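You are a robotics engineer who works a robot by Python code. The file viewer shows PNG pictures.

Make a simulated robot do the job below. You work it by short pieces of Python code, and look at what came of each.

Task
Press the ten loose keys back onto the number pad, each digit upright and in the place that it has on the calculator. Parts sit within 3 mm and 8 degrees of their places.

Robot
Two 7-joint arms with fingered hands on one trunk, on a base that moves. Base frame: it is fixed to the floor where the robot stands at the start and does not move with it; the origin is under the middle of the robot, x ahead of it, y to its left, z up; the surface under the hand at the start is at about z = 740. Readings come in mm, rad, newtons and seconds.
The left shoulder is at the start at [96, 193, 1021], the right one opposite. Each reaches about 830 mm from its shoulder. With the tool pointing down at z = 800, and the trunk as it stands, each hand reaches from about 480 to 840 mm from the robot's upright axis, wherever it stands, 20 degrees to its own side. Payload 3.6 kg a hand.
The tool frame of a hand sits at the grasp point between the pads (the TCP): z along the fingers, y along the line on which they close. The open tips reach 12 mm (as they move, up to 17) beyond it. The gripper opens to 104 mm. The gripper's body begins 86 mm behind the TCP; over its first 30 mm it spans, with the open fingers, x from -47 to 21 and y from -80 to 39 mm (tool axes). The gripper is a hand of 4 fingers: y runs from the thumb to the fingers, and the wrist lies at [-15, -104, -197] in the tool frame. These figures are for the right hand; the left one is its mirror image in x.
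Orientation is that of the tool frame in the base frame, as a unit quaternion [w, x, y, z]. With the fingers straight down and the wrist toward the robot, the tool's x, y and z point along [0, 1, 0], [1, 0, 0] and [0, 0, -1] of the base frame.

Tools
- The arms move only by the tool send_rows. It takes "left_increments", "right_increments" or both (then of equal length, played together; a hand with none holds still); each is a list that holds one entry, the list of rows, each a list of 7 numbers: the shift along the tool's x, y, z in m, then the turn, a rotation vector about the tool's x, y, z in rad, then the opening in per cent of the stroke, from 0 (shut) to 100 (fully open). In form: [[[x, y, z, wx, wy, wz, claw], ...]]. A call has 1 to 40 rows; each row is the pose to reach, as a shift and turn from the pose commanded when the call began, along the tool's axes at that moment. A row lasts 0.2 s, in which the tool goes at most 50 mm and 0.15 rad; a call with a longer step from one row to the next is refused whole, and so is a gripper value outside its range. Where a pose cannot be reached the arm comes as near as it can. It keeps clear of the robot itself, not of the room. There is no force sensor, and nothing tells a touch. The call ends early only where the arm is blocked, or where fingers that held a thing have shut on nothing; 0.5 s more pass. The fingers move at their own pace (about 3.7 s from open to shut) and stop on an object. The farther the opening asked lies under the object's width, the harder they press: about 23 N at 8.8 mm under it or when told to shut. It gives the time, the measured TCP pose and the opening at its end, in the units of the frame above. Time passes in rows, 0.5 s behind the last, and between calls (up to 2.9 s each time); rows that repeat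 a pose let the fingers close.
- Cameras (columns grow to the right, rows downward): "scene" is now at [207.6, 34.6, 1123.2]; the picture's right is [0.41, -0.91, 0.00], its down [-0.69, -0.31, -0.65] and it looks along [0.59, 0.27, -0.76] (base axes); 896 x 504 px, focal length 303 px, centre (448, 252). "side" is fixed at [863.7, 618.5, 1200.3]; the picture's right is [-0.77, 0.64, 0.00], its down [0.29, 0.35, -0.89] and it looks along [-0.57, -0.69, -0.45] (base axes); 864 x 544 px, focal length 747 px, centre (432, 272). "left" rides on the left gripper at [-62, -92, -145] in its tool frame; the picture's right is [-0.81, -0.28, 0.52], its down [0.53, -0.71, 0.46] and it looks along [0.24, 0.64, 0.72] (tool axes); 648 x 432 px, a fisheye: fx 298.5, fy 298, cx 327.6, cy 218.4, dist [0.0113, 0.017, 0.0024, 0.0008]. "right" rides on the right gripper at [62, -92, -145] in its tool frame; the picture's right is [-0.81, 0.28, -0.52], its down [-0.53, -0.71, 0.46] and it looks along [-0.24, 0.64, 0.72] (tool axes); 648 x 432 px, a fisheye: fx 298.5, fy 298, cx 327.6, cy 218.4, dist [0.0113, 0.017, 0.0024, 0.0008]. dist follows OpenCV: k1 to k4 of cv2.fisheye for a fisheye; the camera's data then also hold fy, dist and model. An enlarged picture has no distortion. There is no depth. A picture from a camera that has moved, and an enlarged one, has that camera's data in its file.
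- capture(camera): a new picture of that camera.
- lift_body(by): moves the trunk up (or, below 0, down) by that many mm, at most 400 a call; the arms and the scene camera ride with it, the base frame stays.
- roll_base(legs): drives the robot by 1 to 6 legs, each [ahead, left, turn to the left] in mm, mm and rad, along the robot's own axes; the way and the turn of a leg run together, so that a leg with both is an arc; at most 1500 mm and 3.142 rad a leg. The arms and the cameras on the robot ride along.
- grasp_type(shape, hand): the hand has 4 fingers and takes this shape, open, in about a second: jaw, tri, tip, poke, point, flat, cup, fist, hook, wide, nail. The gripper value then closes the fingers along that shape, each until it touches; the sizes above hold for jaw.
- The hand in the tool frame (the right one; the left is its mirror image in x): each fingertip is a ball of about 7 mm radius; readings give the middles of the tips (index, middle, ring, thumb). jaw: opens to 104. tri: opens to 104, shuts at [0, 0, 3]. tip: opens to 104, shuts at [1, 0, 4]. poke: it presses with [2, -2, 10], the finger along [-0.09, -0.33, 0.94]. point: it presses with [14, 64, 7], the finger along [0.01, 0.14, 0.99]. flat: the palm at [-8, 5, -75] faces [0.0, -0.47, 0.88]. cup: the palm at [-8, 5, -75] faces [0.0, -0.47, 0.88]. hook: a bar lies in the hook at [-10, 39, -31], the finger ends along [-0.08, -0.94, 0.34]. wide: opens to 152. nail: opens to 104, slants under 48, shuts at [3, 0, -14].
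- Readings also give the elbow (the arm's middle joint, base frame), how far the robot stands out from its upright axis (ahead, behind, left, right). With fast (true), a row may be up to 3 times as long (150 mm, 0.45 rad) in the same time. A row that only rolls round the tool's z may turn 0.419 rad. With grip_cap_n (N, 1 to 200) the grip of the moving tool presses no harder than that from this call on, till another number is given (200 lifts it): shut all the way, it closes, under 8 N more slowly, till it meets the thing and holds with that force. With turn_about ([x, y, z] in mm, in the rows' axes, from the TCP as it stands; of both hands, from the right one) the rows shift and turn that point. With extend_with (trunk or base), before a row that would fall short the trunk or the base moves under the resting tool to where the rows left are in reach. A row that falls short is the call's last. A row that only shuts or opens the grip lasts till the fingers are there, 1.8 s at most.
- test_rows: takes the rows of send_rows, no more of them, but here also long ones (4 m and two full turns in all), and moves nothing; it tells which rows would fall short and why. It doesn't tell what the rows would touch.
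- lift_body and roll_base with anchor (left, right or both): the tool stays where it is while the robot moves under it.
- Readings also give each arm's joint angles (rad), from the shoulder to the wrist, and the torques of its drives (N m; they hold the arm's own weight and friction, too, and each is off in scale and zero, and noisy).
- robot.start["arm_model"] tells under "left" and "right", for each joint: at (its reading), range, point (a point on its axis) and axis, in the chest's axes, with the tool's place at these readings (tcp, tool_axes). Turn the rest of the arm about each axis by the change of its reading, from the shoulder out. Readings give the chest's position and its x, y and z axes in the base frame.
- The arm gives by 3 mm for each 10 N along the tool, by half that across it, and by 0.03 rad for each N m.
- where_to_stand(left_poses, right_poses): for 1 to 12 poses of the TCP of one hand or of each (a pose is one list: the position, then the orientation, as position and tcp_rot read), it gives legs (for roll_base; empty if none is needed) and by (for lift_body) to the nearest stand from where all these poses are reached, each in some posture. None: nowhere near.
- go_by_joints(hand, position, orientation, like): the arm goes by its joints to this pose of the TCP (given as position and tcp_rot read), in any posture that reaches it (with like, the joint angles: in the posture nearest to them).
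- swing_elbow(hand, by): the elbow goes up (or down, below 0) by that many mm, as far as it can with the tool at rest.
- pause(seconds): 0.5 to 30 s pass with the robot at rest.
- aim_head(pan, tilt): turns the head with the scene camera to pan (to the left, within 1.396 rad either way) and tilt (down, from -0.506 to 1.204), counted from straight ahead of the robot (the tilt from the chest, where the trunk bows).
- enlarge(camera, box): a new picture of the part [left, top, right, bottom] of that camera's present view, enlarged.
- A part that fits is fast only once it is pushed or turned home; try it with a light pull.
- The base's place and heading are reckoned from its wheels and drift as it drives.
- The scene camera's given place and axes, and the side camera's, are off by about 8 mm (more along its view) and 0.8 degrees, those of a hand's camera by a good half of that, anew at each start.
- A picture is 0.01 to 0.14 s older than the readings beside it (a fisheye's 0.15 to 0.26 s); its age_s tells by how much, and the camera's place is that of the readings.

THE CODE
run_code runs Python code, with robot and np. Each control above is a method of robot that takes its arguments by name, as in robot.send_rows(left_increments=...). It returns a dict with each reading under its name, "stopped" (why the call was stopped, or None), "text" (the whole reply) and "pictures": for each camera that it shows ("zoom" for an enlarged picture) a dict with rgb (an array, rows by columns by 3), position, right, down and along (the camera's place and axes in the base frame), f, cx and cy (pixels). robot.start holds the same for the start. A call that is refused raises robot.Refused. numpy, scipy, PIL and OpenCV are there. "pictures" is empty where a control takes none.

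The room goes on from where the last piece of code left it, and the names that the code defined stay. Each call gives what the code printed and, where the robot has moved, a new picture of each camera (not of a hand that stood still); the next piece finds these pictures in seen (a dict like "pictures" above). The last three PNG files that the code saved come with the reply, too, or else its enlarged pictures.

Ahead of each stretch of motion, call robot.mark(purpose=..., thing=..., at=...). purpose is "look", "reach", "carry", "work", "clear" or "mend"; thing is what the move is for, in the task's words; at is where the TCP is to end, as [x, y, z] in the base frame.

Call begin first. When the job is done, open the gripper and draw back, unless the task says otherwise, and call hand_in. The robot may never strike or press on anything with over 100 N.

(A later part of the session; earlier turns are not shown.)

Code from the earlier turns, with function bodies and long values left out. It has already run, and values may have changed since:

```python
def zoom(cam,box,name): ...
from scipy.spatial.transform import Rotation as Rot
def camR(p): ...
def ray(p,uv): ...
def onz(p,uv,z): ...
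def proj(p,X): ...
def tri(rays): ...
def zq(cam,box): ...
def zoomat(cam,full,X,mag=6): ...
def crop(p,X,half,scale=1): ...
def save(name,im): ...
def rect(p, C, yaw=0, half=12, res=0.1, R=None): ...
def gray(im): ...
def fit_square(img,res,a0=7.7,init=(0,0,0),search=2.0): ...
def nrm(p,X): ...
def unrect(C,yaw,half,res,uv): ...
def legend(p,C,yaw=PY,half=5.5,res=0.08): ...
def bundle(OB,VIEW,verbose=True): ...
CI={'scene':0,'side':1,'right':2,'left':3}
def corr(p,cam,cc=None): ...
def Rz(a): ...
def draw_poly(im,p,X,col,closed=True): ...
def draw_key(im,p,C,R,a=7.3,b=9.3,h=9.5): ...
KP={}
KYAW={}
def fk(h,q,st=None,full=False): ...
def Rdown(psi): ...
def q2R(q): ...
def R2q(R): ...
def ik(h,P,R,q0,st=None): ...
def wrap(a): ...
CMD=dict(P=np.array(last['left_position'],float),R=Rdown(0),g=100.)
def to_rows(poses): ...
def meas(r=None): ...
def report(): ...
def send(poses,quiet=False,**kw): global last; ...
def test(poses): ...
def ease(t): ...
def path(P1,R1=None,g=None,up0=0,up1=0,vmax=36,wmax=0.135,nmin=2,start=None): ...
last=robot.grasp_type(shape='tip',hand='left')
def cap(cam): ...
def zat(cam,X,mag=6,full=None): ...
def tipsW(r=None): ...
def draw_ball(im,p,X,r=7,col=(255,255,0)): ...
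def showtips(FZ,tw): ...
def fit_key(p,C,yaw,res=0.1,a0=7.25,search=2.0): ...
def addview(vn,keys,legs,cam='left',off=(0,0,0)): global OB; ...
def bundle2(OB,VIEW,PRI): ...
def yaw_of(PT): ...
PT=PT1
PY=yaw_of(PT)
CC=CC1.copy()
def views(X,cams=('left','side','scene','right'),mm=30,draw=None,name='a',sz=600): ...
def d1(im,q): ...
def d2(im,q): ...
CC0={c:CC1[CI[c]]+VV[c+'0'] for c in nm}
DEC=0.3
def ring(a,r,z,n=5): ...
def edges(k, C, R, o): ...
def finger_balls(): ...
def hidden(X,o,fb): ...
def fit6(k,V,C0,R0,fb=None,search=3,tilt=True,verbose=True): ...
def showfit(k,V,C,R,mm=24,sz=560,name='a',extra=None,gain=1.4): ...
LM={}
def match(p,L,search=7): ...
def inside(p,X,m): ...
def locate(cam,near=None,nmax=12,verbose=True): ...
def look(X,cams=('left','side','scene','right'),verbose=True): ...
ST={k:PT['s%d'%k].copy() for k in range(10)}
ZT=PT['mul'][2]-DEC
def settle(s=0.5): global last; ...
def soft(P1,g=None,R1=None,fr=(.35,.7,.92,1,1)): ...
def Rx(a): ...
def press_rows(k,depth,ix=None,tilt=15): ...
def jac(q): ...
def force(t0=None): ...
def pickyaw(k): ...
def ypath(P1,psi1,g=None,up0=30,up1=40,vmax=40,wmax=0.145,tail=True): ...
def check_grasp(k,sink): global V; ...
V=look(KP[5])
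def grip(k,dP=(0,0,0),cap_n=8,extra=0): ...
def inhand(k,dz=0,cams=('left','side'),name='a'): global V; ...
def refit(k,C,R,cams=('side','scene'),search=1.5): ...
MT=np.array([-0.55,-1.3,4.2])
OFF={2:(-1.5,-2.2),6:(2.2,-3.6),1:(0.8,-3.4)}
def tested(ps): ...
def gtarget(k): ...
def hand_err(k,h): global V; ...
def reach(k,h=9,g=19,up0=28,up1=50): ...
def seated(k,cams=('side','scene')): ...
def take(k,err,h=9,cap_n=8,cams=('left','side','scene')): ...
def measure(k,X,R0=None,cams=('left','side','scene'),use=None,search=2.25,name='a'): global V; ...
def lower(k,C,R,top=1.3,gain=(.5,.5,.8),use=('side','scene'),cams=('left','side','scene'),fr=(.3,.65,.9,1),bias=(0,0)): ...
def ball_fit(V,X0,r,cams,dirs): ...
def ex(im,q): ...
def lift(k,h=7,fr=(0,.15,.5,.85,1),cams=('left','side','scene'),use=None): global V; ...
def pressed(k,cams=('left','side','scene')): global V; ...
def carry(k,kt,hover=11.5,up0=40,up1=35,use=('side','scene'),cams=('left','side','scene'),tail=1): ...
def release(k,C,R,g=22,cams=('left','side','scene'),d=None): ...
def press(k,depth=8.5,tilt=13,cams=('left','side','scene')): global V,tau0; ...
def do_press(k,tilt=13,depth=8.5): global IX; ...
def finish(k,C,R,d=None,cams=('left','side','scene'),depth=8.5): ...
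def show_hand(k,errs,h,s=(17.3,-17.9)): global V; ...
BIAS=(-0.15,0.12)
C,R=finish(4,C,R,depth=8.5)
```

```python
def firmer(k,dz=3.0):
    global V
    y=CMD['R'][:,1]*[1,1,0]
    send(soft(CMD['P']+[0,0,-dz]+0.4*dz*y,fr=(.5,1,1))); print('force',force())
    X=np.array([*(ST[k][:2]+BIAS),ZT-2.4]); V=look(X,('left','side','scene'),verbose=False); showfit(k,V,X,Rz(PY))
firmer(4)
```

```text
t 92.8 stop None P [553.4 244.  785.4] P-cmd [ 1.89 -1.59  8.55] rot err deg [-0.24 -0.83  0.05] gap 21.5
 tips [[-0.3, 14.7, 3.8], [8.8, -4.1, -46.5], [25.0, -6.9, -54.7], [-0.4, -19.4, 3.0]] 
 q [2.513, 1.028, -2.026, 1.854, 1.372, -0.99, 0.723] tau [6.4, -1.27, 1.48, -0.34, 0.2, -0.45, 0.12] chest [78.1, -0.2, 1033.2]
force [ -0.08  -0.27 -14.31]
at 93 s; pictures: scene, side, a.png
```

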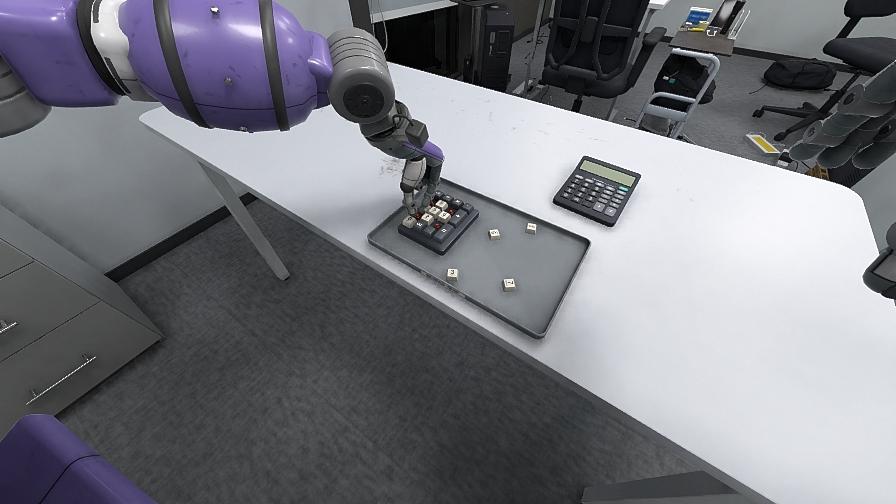

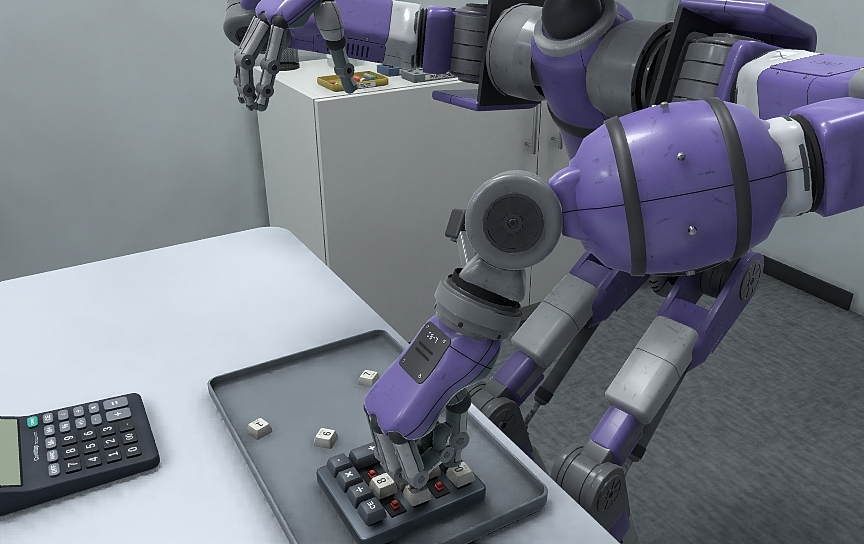

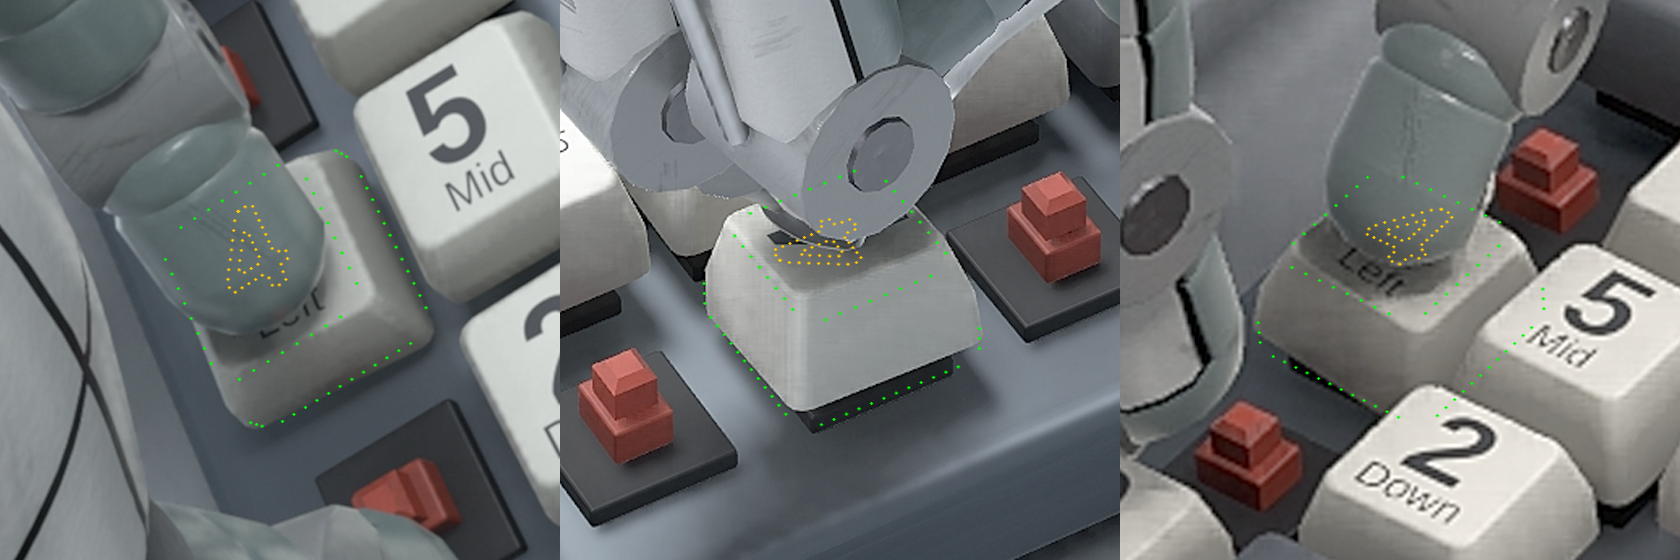

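```python
for roll in (3,7):
    C,R=fit6(4,V,np.array([ST[4][0]-.5,ST[4][1]-.7,ZT-1.6]),Rz(PY)@Rx(np.radians(roll)),finger_balls(),search=0); print(C-ST[4],C[2]-ZT)
def ex(im,q):
    draw_ball(im,q,np.array([*ST[4][:2],ZT+5.8]),6.4); draw_ball(im,q,np.array([*ST[4][:2],ZT+5.8])+Rz(PY)@[0,-2,0],6.4,(255,0,255))
showfit(4,V,C,R,extra=ex)
```

```text
key 4 top [567.32 242.89 770.62] moved [-0.13 -0.69 -0.5 ] yaw,pitch,roll [-13.06   1.62   3.64] score [0.4  0.51 0.34] [92, 152, 101]
[-0.63 -1.39  4.11] -2.1001462537975613
key 4 top [567.28 243.11 770.69] moved [-0.17 -0.46 -0.43] yaw,pitch,roll [-11.21  -0.88   8.61] score [0.32 0.58 0.38] [94, 154, 96]
[-0.67 -1.16  4.18] -2.027496767688035
at 93 s; pictures: a.png
```

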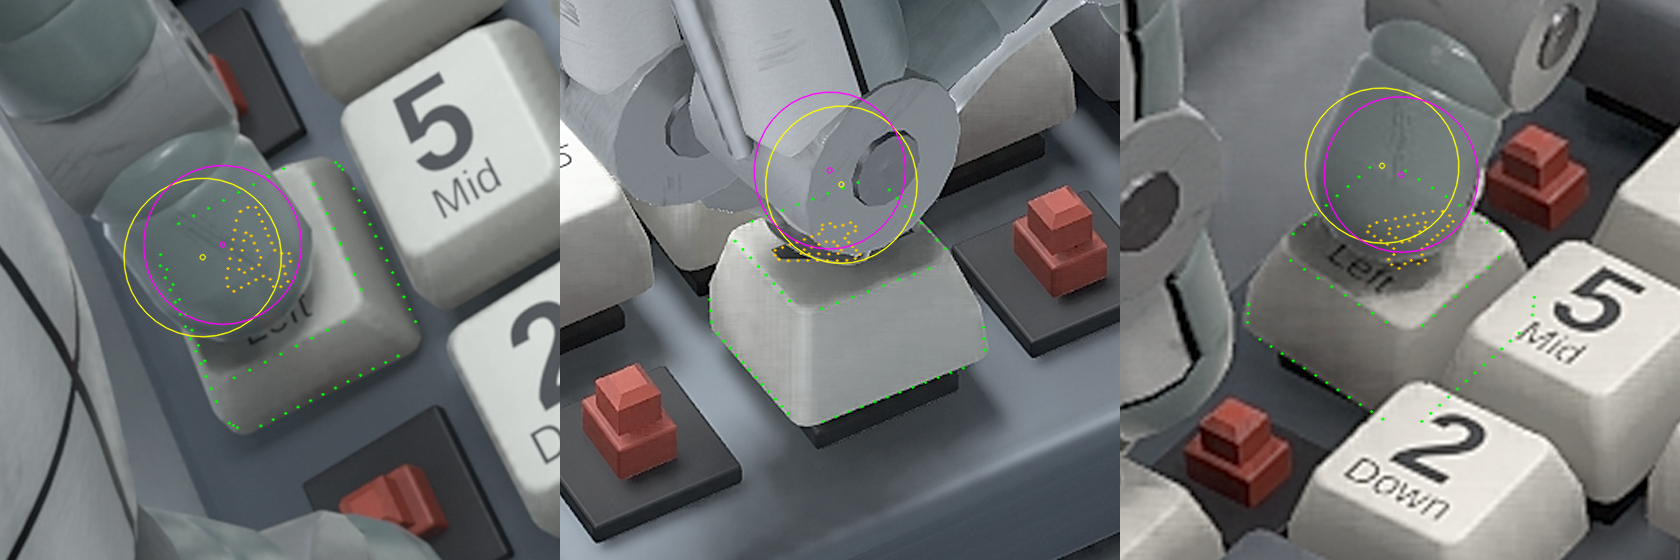

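```python
lf=Rz(PY)@[0,1,0]; P=CMD['P'].copy()
send([(P+lf*1.0+[0,0,2],CMD['R'],CMD['g']),(P+lf*2.1+[0,0,2],CMD['R'],CMD['g']),(P+lf*2.1,CMD['R'],CMD['g']),(P+lf*2.1,CMD['R'],CMD['g'])]); print('force',force())
X=np.array([*(ST[4][:2]+BIAS),ZT-2.4]); V=look(X,('left','side','scene'),verbose=False); showfit(4,V,X,Rz(PY))
C,R=fit6(4,V,X,Rz(PY),finger_balls(),search=0)
```

```text
t 94.1 stop None P [552.2 243.9 786.3] P-cmd [ 0.34 -3.76  9.45] rot err deg [-0.43 -0.81 -0.18] gap 22.7
 tips [[-1.6, 17.1, 3.3], [8.8, -4.1, -46.5], [25.0, -6.9, -54.7], [-0.4, -19.4, 3.0]] 
 q [2.512, 1.035, -2.025, 1.854, 1.377, -0.988, 0.71] tau [6.36, -0.8, 1.31, -2.44, -0.71, -0.62, -0.02] chest [77.9, -0.5, 1033.2]
force [  5.21   2.05 -16.97]
key 4 top [567.48 243.55 770.36] moved [-0.31 -0.85  0.04] yaw,pitch,roll [-11.08  -0.51   7.03] score [0.28 0.46 0.34] [95, 197, 117]
at 94 s; pictures: scene, side, a.png
```

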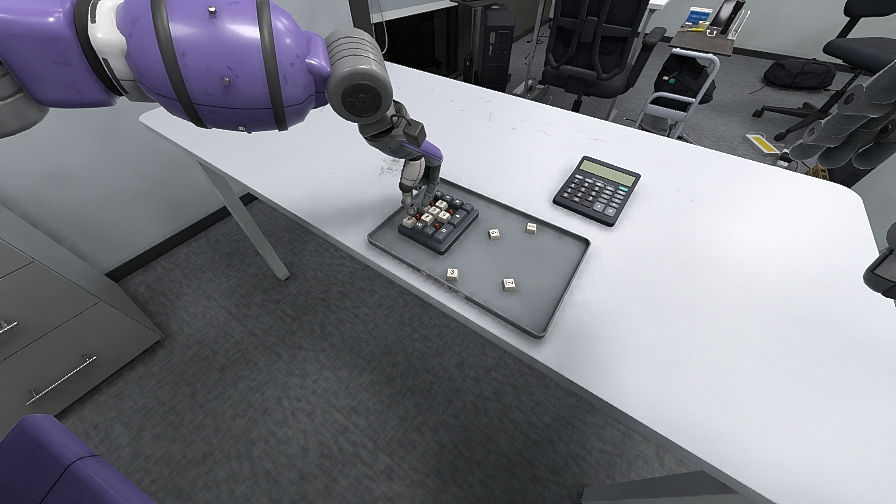

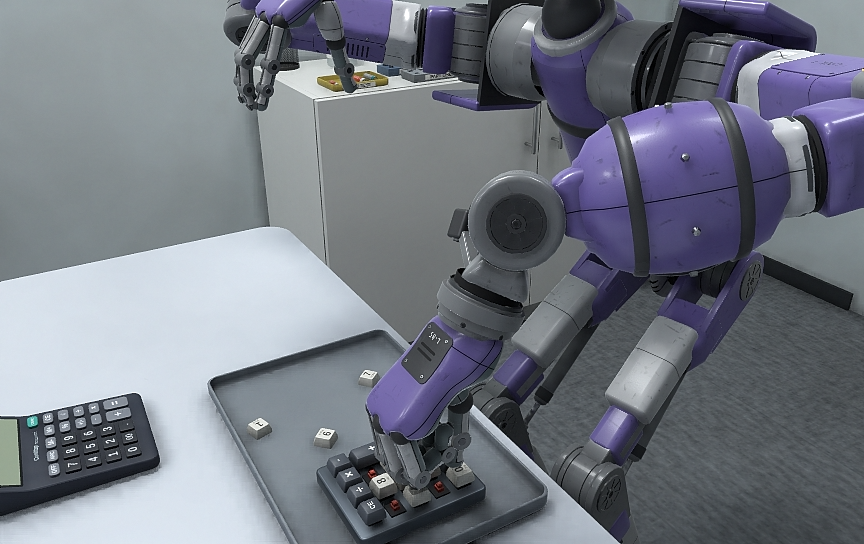

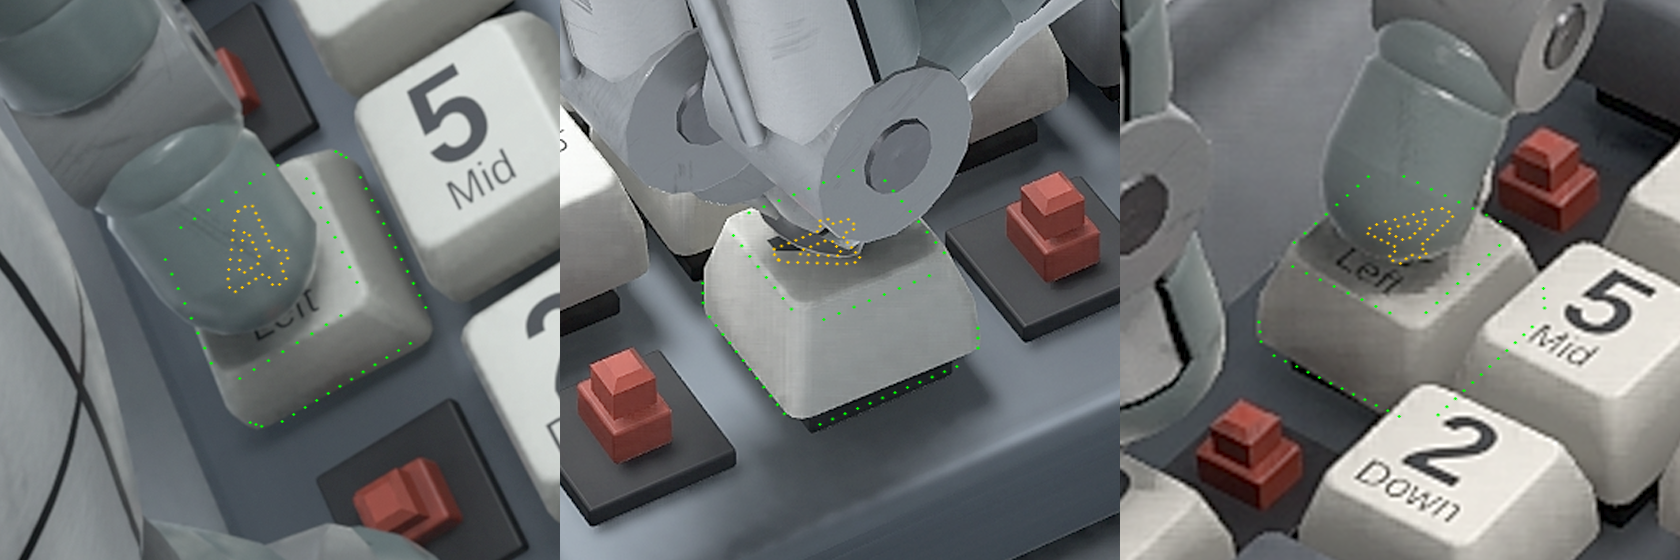

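```python
robot.mark(purpose='clear',thing='key 4',at=[float(v) for v in CMD['P']+[0,0,22]])
send(soft(CMD['P']+[0,0,22],fr=(.25,.6,.9,1,1)))
C,R=measure(4,np.array([*ST[4][:2],ZT]),search=.75)
```

```text
t 95.5 stop None P [550.7 247.7 800.1] P-cmd [-1.16  0.04  1.25] rot err deg [ 0.01 -0.03  0.18] gap 24.1
 tips [[-0.1, 19.2, 4.0], [8.8, -4.5, -48.2], [25.0, -6.9, -54.7], [-0.4, -19.4, 3.0]] 
 q [2.536, 1.038, -2.004, 1.855, 1.41, -1.038, 0.695] tau [14.06, -2.06, 6.69, -1.66, -0.25, 0.32, 0.18] chest [80.8, -0.5, 1032.7]
left no points
side no points
scene no points
key 4 top [566.41 248.01 770.96] moved [-1.54  3.74 -1.76] yaw,pitch,roll [-12.26   0.96 -10.09] score [0.19 0.23 0.16] [181, 211, 211]
 foot - stem [-2.04  2.15 -4.91] top over seated -1.76 yaw err -2.6 key in cmd tool [ 2.82 20.   24.12]
 key in camera [  7.04  28.11 207.46] cam in cmd tool [ -57.16  -89.79 -143.89]
at 96 s; pictures: scene, left, side, a.png
```

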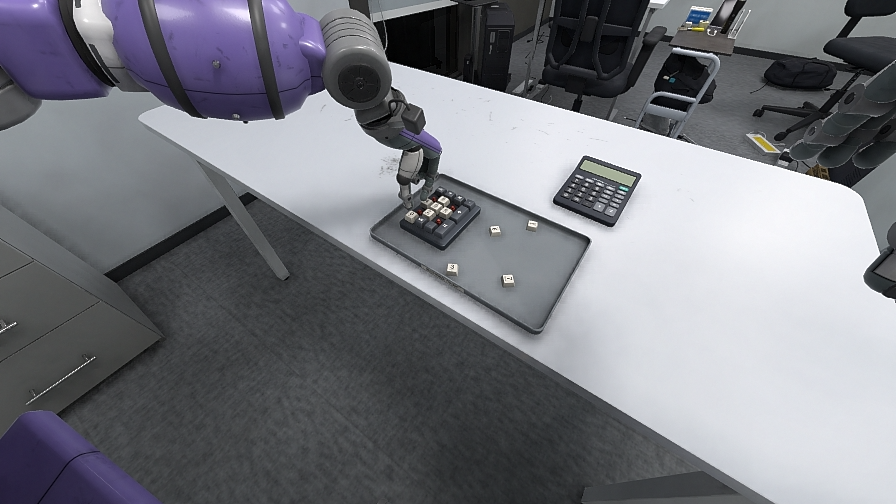

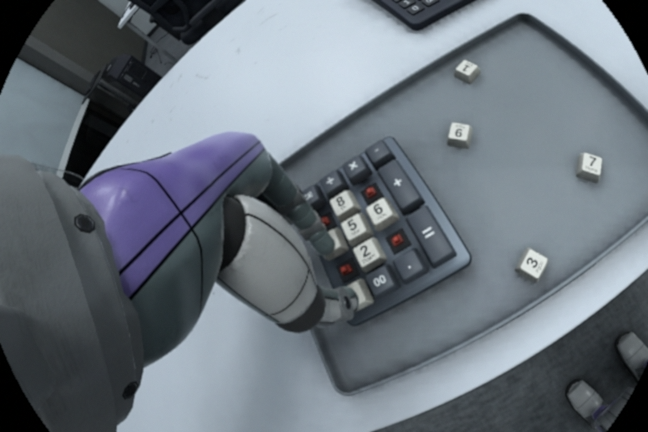

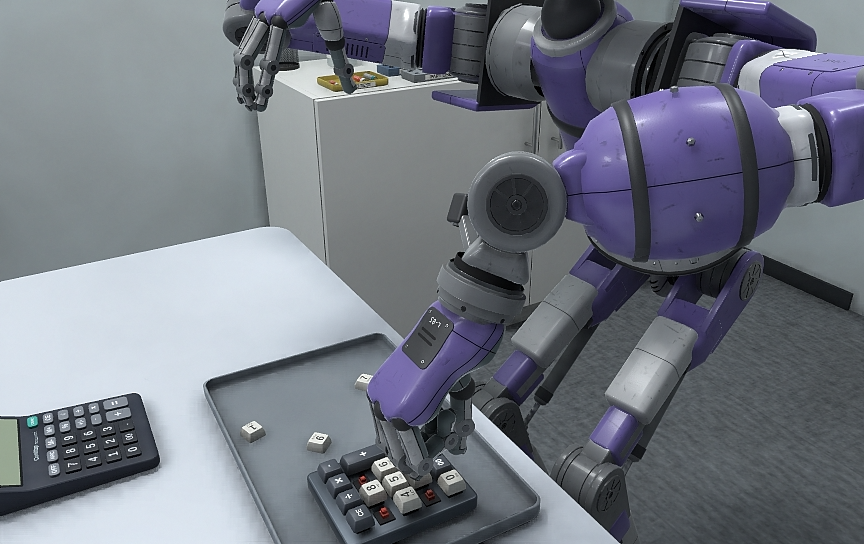

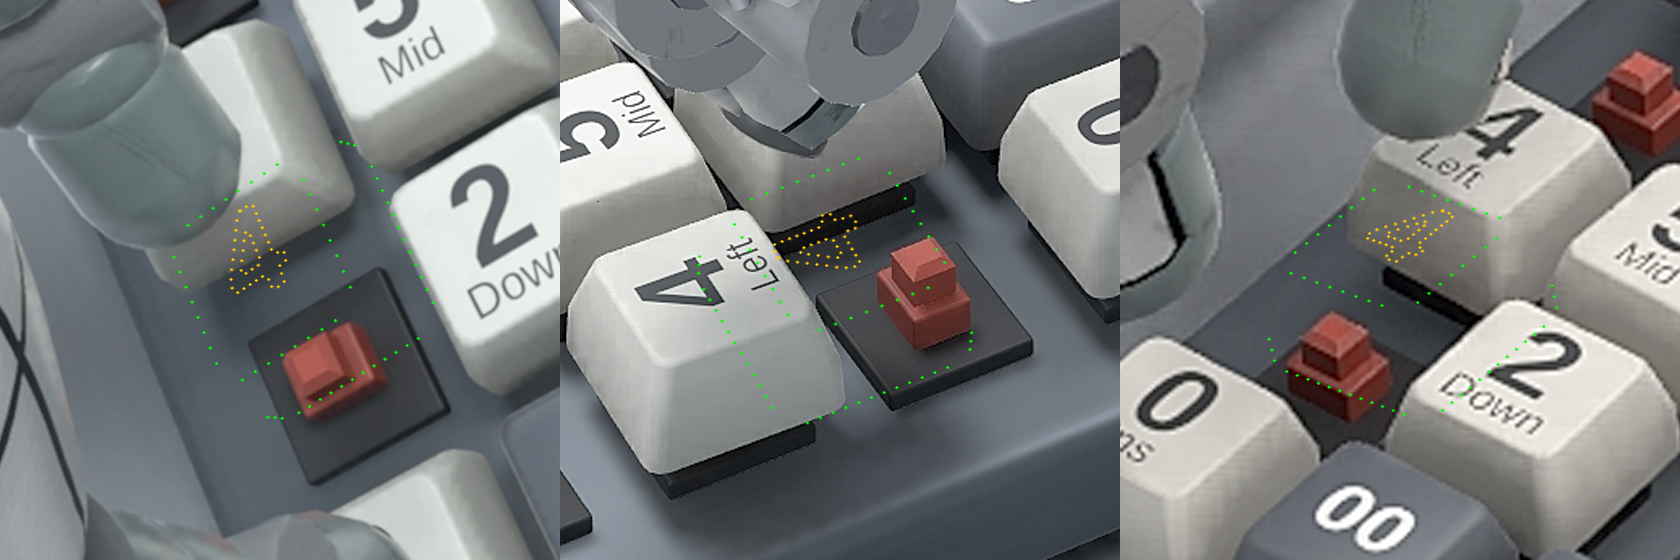

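```python
print('drift of corrections',[(CC[CI[c]]-CC0[c]) for c in('side','scene')])
CC[1]=CC0['side'].copy(); full=cap('side'); A=[];B=[]
for n in ['CE','div','mul','plus','eq','00',1,9]:
    p=corr(zat('side',LM[n]['X']+[10,0,0],5.5,full),'side'); X,s=match(p,LM[n],search=16)
    print(n,None if X is None else X-LM[n]['X'],round(float(s),2))
    if s>.88 and isinstance(n,str): A.append(LM[n]['X']);B.append(X)
A=np.array(A);B=np.array(B)
def rigid(A,B):
    a=A-A.mean(0);b=B-B.mean(0); th=np.arctan2((a[:,0]*b[:,1]-a[:,1]*b[:,0]).sum(),(a[:,:2]*b[:,:2]).sum()); t=B.mean(0)-Rz(th)@A.mean(0); return th,t
th,t=rigid(A,B); print(np.degrees(th),A@Rz(th).T+t-B)
for n in (1,9,3,7): print(n,Rz(th)@LM[n]['X']+t-LM[n]['X'])
```

```text
drift of corrections [array([ 0.8 , -1.49, -1.18, -0.  , -0.  , -0.  ]), array([ 0.44, -0.5 , -0.67, -0.  , -0.  , -0.  ])]
CE [11.86  0.33  0.  ] 0.92
div [11.3   0.48  0.  ] 0.92
mul [10.75  0.62  0.  ] 0.95
plus [10.43  1.59  0.  ] 0.98
eq [-11.15  -2.07   0.  ] 0.5
00 [11.86  2.64  0.  ] 0.96
1 [6.78 0.15 0.  ] 0.96
9 [8.33 1.29 0.  ] 0.97
-1.5163763245805222 [[ 0.04  0.06  0.  ]
 [ 0.05  0.    0.  ]
 [ 0.05 -0.03  0.  ]
 [-0.03 -0.08  0.  ]
 [-0.11  0.05  0.  ]]
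1 [7.21 0.24 0.  ]
9 [8.66 1.32 0.  ]
3 [9.51 4.17 0.  ]
7 [7.25 3.71 0.  ]
at 96 s; pictures: 1479_zoom.png, 1480_zoom.png, 1481_zoom.png
```

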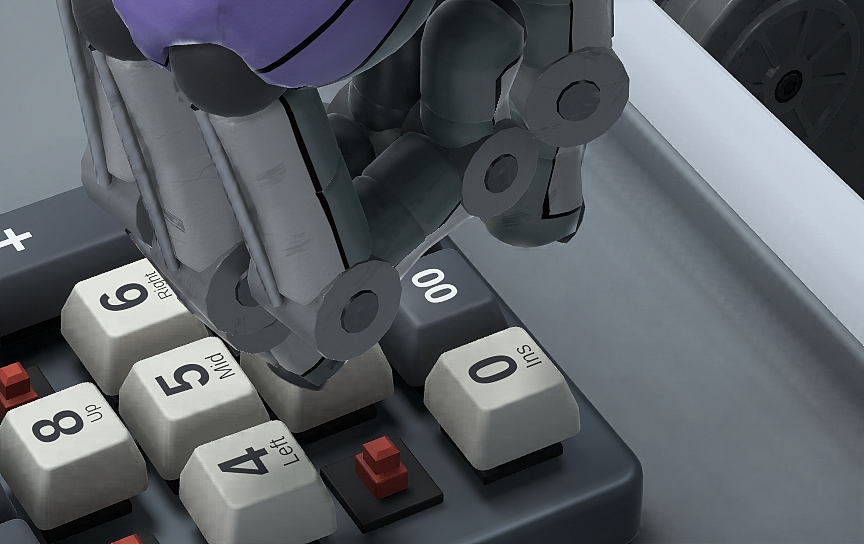

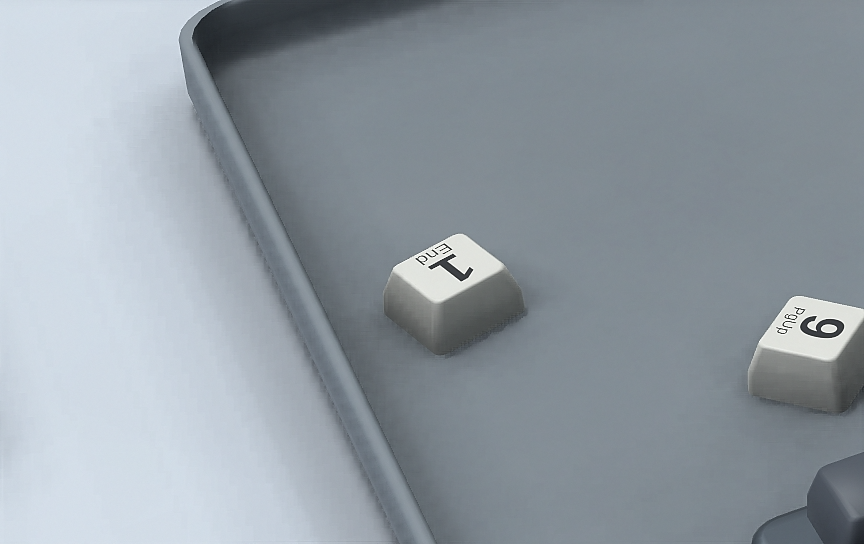

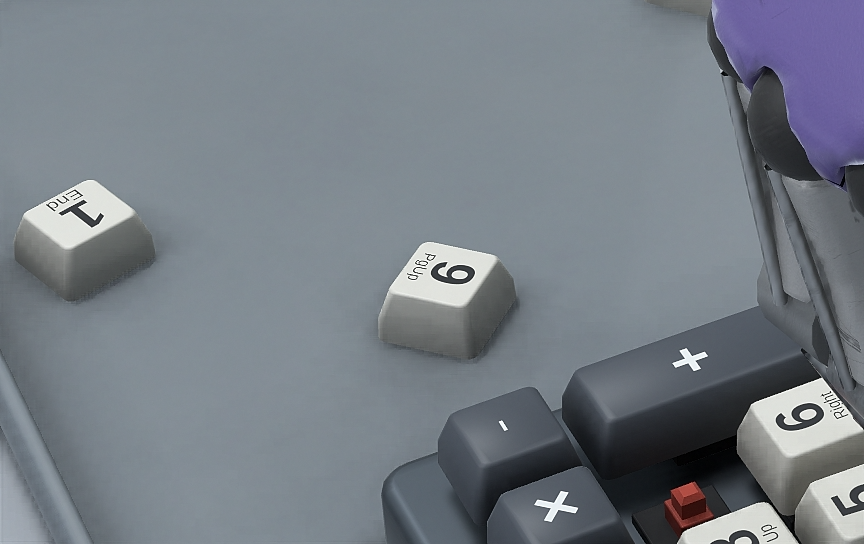

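```python
def move_world(th,t):
    global PY
    f=lambda X: Rz(th)@X+t
    for n in PT: PT[n]=f(PT[n])
    for k in range(10): ST[k]=f(ST[k]); KP[k]=f(KP[k]); KYAW[k]+=th
    for n in LM: LM[n]['X']=f(LM[n]['X']); LM[n]['yaw']+=th
    PY+=th
A2=np.vstack([A,LM[1]['X'],LM[9]['X']]); B2=np.vstack([B,LM[1]['X']+[6.78,.15,0],LM[9]['X']+[8.33,1.29,0]])
th,t=rigid(A2,B2); print(np.degrees(th),A2@Rz(th).T+t-B2)
move_world(th,t)
V=look(ST[5],('left','side','scene','right'))
W={c:V[c] for c in('left','side','scene')}
for k in (0,2,4,5,6,8):
    X=np.array([*ST[k][:2],ZT]); W={c:corr(zat(c,X),c) for c in ('left','side','scene')}; C,R=fit6(k,W,X,Rz(PY),finger_balls(),search=0,verbose=False)
    print('key',k,'off its place',C-X,'yaw,pitch,roll',np.degrees(Rot.from_matrix(Rz(-PY)@R).as_euler('ZYX')))
    if k==4: showfit(k,W,C,R,gain=1)
```

```text
-1.6436034182863257 [[ 0.07 -0.01  0.  ]
 [ 0.03 -0.06  0.  ]
 [-0.01 -0.09  0.  ]
 [-0.13 -0.06  0.  ]
 [-0.1   0.17  0.  ]
 [ 0.06  0.01  0.  ]
 [ 0.09  0.04  0.  ]]
  left ['div', '00', 'plus', 'mul', 'dot', 'eq', 'min', 9, 3, 1, 7] err mm med/max 0.03 0.13 [0.16 0.13 0.23] [ 0.05 -0.02  0.06]
  side ['div', '00', 'plus', 'CE', 'mul', 9, 1, 7] err mm med/max 0.08 0.12 [-0.04 -0.79 -0.54] [-0.06  0.02  0.03]
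  scene ['div', '00', 'plus', 'CE', 'mul', 'dot', 'eq', 'min', 9, 3, 1, 7] err mm med/max 0.03 0.11 [-0.65 -0.07  0.17] [-0.01  0.08  0.09]
  right ['div', '00', 'plus', 'CE', 'mul', 'dot', 'eq', 'min', 9, 3, 1, 7] err mm med/max 0.06 0.09 [-1.05 -1.39 -0.56] [-0.06 -0.09  0.12]
key 0 off its place [-0.47  0.03 -0.07] yaw,pitch,roll [ 0.28 -1.26  0.04]
key 2 off its place [-0.23  0.11 -0.21] yaw,pitch,roll [ 0.9  -0.73  0.72]
key 4 off its place [-0.38  0.18 -0.07] yaw,pitch,roll [-1.25 -1.4  -0.09]
key 5 off its place [-0.2   0.25 -0.03] yaw,pitch,roll [-1.47 -0.8   0.01]
key 6 off its place [-0.28  0.24 -0.11] yaw,pitch,roll [ 0.41 -1.39  0.18]
key 8 off its place [-0.29  0.11 -0.08] yaw,pitch,roll [ 0.89 -0.53 -0.01]
at 96 s; pictures: a.png
```

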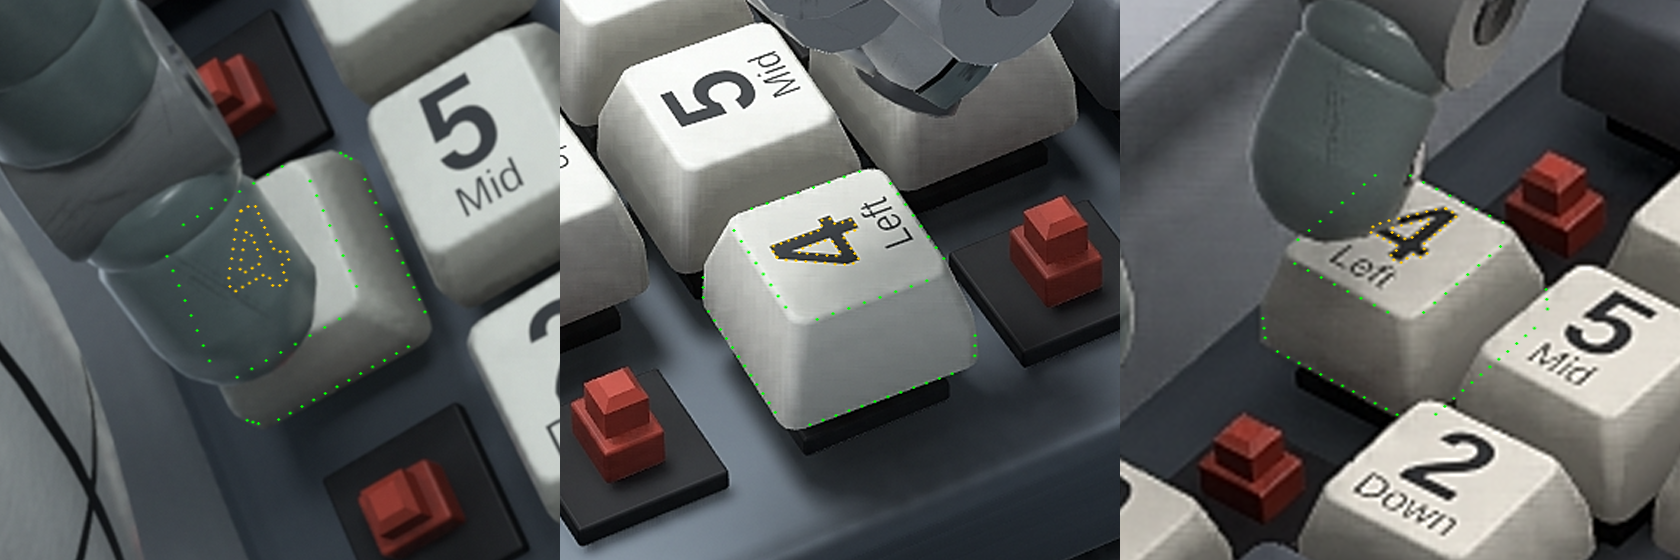

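```python
for k in (0,2,4,5,6,8):
    L=dict(X=np.array([*ST[k][:2],ZT+DEC]),yaw=PY,T=LM[k]['T']); rs=[]
    for c in ('left','side','scene','right'):
        p=corr(zat(c,L['X']),c); X,s=match(p,L,search=2)
        if s>.9: rs.append((p['position'],(X-p['position'])/np.linalg.norm(X-p['position'])))
    if len(rs)>=3:
        X,e=tri(rs); print(k,X-L['X'],np.round(e,2)); L['X']=X; LM['d%d'%k]=L
def reach(k,h=9,g=19,up0=28,up1=50,pre=(4,9,16)):
    psi=pickyaw(k); P=gtarget(k)+[0,0,h]-Rdown(psi)@MT
    keep=dict(CMD); pr=[(CMD['P']+[0,0,z],CMD['R'],CMD['g']) for z in pre]
    if pr: CMD['P']=pr[-1][0]
    ps=pr+ypath(P,psi,g,up0,up1); ps.append(ps[-1]); CMD.update(keep); print('rows',len(ps),'yaw',np.degrees(psi))
    tested(ps); robot.mark(purpose='reach',thing='key %d'%k,at=[float(v) for v in P-[0,0,h]])
    send(ps); CMD['psi']=psi
    return hand_err(k,h)
OFF[1]=(0.3,-2.0)
err=reach(1,g=17,h=10,up0=15,up1=50,pre=())
```

```text
0 [-0.51  0.08  0.12] [0.06 0.02 0.05]
2 [-0.45  0.09  0.16] [0.01 0.04 0.05]
5 [-0.19  0.3   0.08] [0.04 0.03 0.01 0.04]
6 [-0.33  0.3   0.05] [0.   0.01 0.  ]
8 [-0.33  0.15  0.08] [0.02 0.02 0.01 0.04]
rows 12 yaw 5.589305798745097
t 98.0 stop None P [624.7  61.2 766.8] P-cmd [ 1.38  0.18 -0.34] rot err deg [ 0.17 -0.15  0.  ] gap 15.6
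 tips [[-1.2, 15.9, 3.9], [8.1, -3.9, -47.3], [25.0, -6.9, -54.7], [-0.2, -17.4, 3.2]] 
 q [2.384, 0.452, -1.983, 1.679, 0.998, -1.119, 1.55] tau [17.91, 0.92, 6.34, -1.62, -0.7, -0.04, 0.23] chest [79.5, 0.2, 1033.4]
  left [9, 'min', 'plus', 'mul', 'd6', 'd8', 'd5', 'd2'] err mm med/max 0.06 0.12 [ 1.38 -0.94  0.3 ] [0.03 0.26 0.02]
hand off by [1.   1.05 0.  ] tool [0.95 1.09 0.  ] by depth [0.5  0.65 0.88] fk-cmd [-0.12  0.75  0.31]
at 98 s; pictures: scene, left, side, a.png
```

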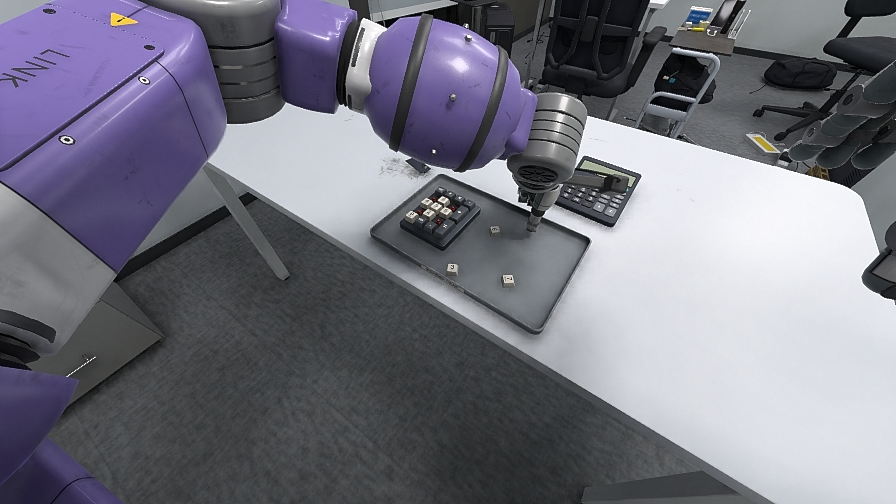

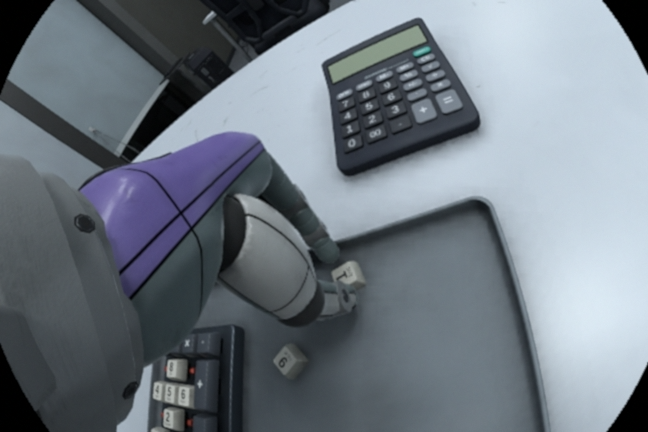

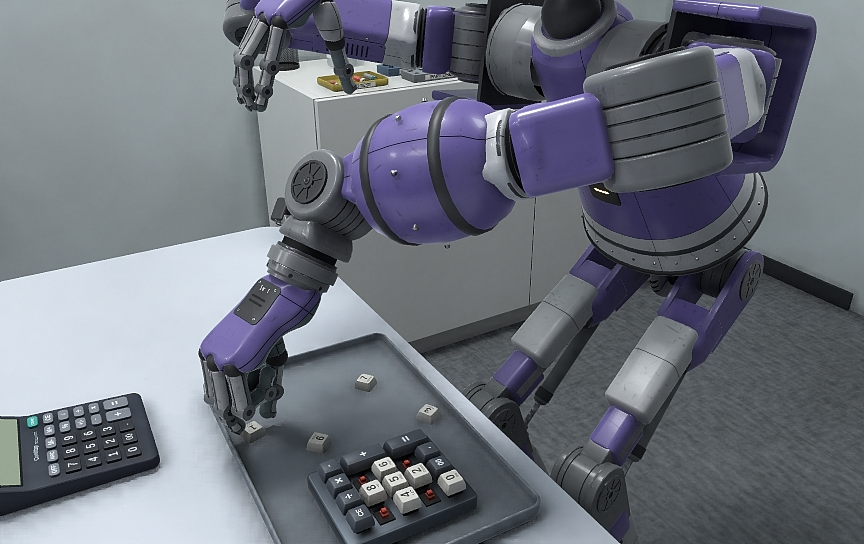

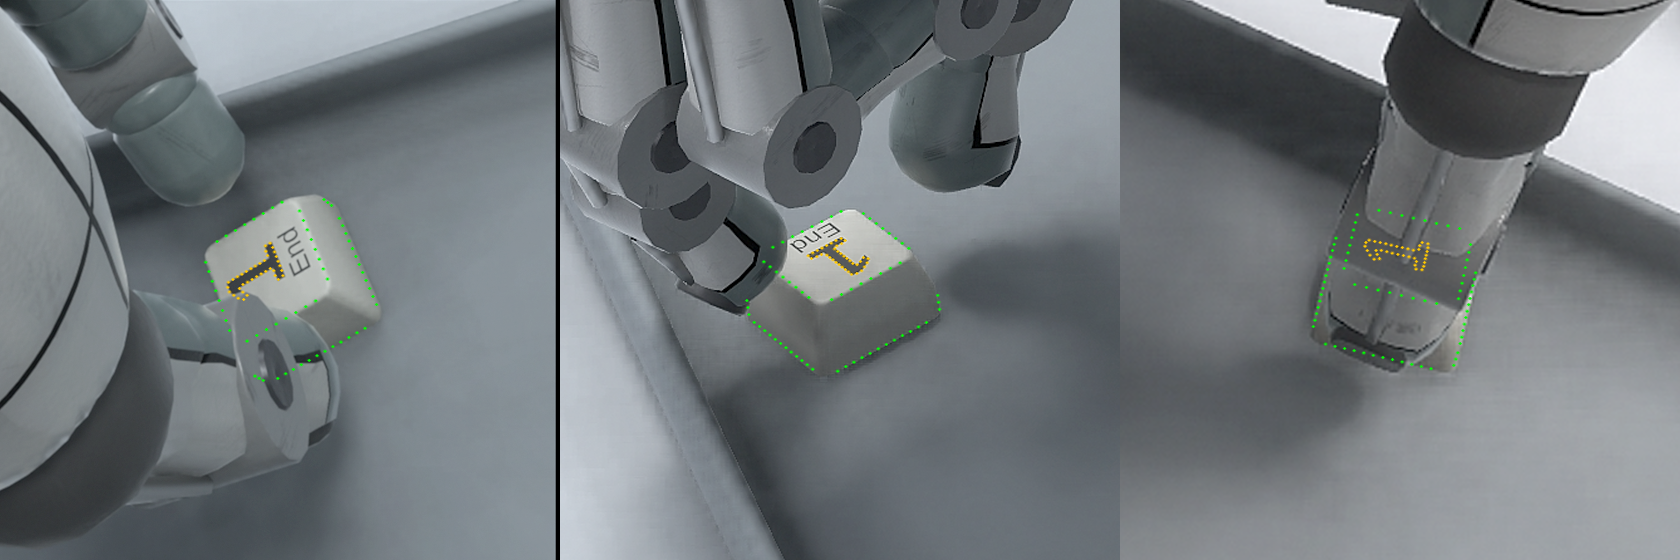

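```python
C,R=take(1,np.array([0.3,0.7,0]),h=10.2,cams=('left','side'))
```

```text
t 100.0 stop None P [623.   58.8 757.8] P-cmd [-0.02 -1.52  0.86] rot err deg [ 0.17 -0.15  0.  ] gap 11.1
 tips [[-0.9, 11.5, 4.3], [8.8, -2.6, -51.4], [24.9, -7.2, -60.2], [-0.5, -12.6, 3.0]] 
 q [2.363, 0.447, -1.986, 1.676, 0.976, -1.114, 1.564] tau [17.26, 0.55, 6.19, -1.71, -0.58, -0.05, 0.18] chest [79.5, 0.2, 1033.3]
key 1 top [622.35  59.53 752.51] moved [-1.75 -0.71 -0.43] yaw,pitch,roll [94.49 -0.45 -0.86] score [0.36 0.48] [51, 154]
 key in camera [  5.22  33.05 178.77] cam in cmd tool [ -57.92  -90.1  -143.28] key in cmd tool [-0.72 -0.74  4.43]
at 100 s; pictures: scene, left, side, a.png
```

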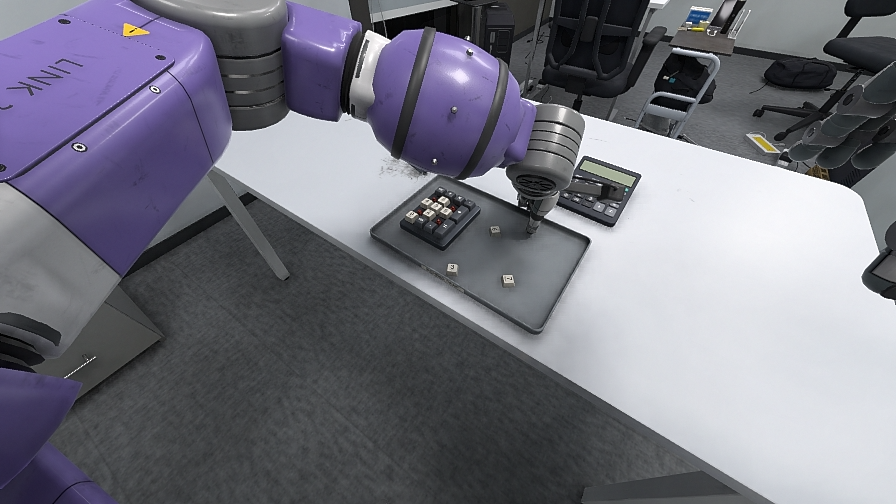

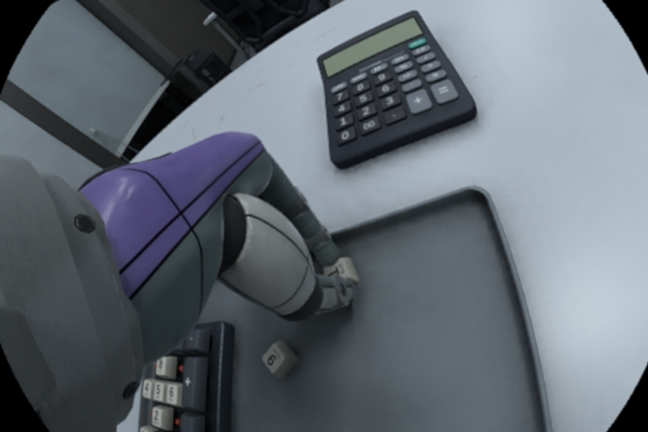

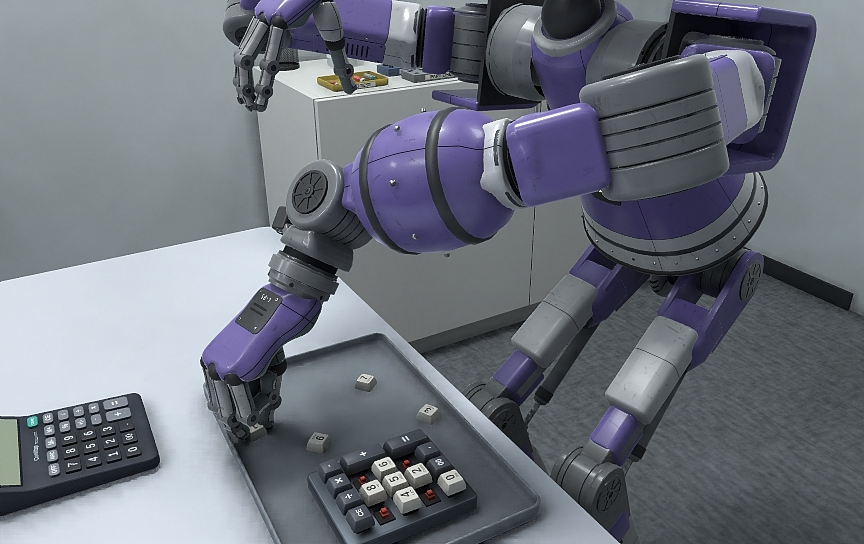

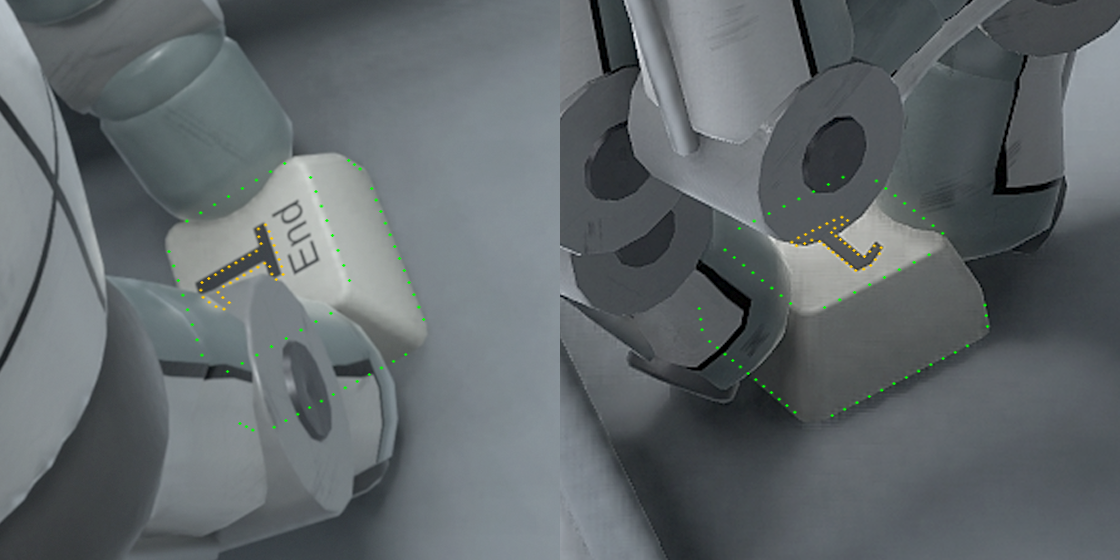

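```python
C,R=carry(1,np.array([-1.5,-0.3,4.6]),hover=12,up0=45,up1=40)
```

```text
rows 23 kt [-1.5 -0.3  4.6]
t 104.7 stop None P [560.5 248.7 789.5] P-cmd [-0.36 -0.63  0.18] rot err deg [-0.13 -0.1   0.16] gap 10.5
 tips [[-0.9, 11.5, 4.3], [8.2, -1.8, -58.7], [25.3, -3.9, -65.8], [-2.2, -12.2, 2.4]] 
 q [2.225, 0.89, -1.698, 1.232, 2.267, -1.395, -1.522] tau [16.98, 0.26, 6.21, -0.72, 0.62, 0.0, 0.23] chest [79.2, 0.7, 1031.4]
fk-cmd [-1.91  0.71  0.8 ]
key 1 top [558.9  250.45 785.32] moved [-0.55  0.53  0.6 ] yaw,pitch,roll [-11.53  -1.37  -0.02] score [0.72 0.59] [68, 142]
 foot - stem [-0.33  0.48  9.32] top over seated 12.6 yaw err -0.2 key in cmd tool [-2.14 -0.71  4.  ]
 key in camera [  5.48  33.18 178.65] cam in cmd tool [ -58.99  -89.57 -144.05]
at 105 s; pictures: scene, left, side, a.png
```

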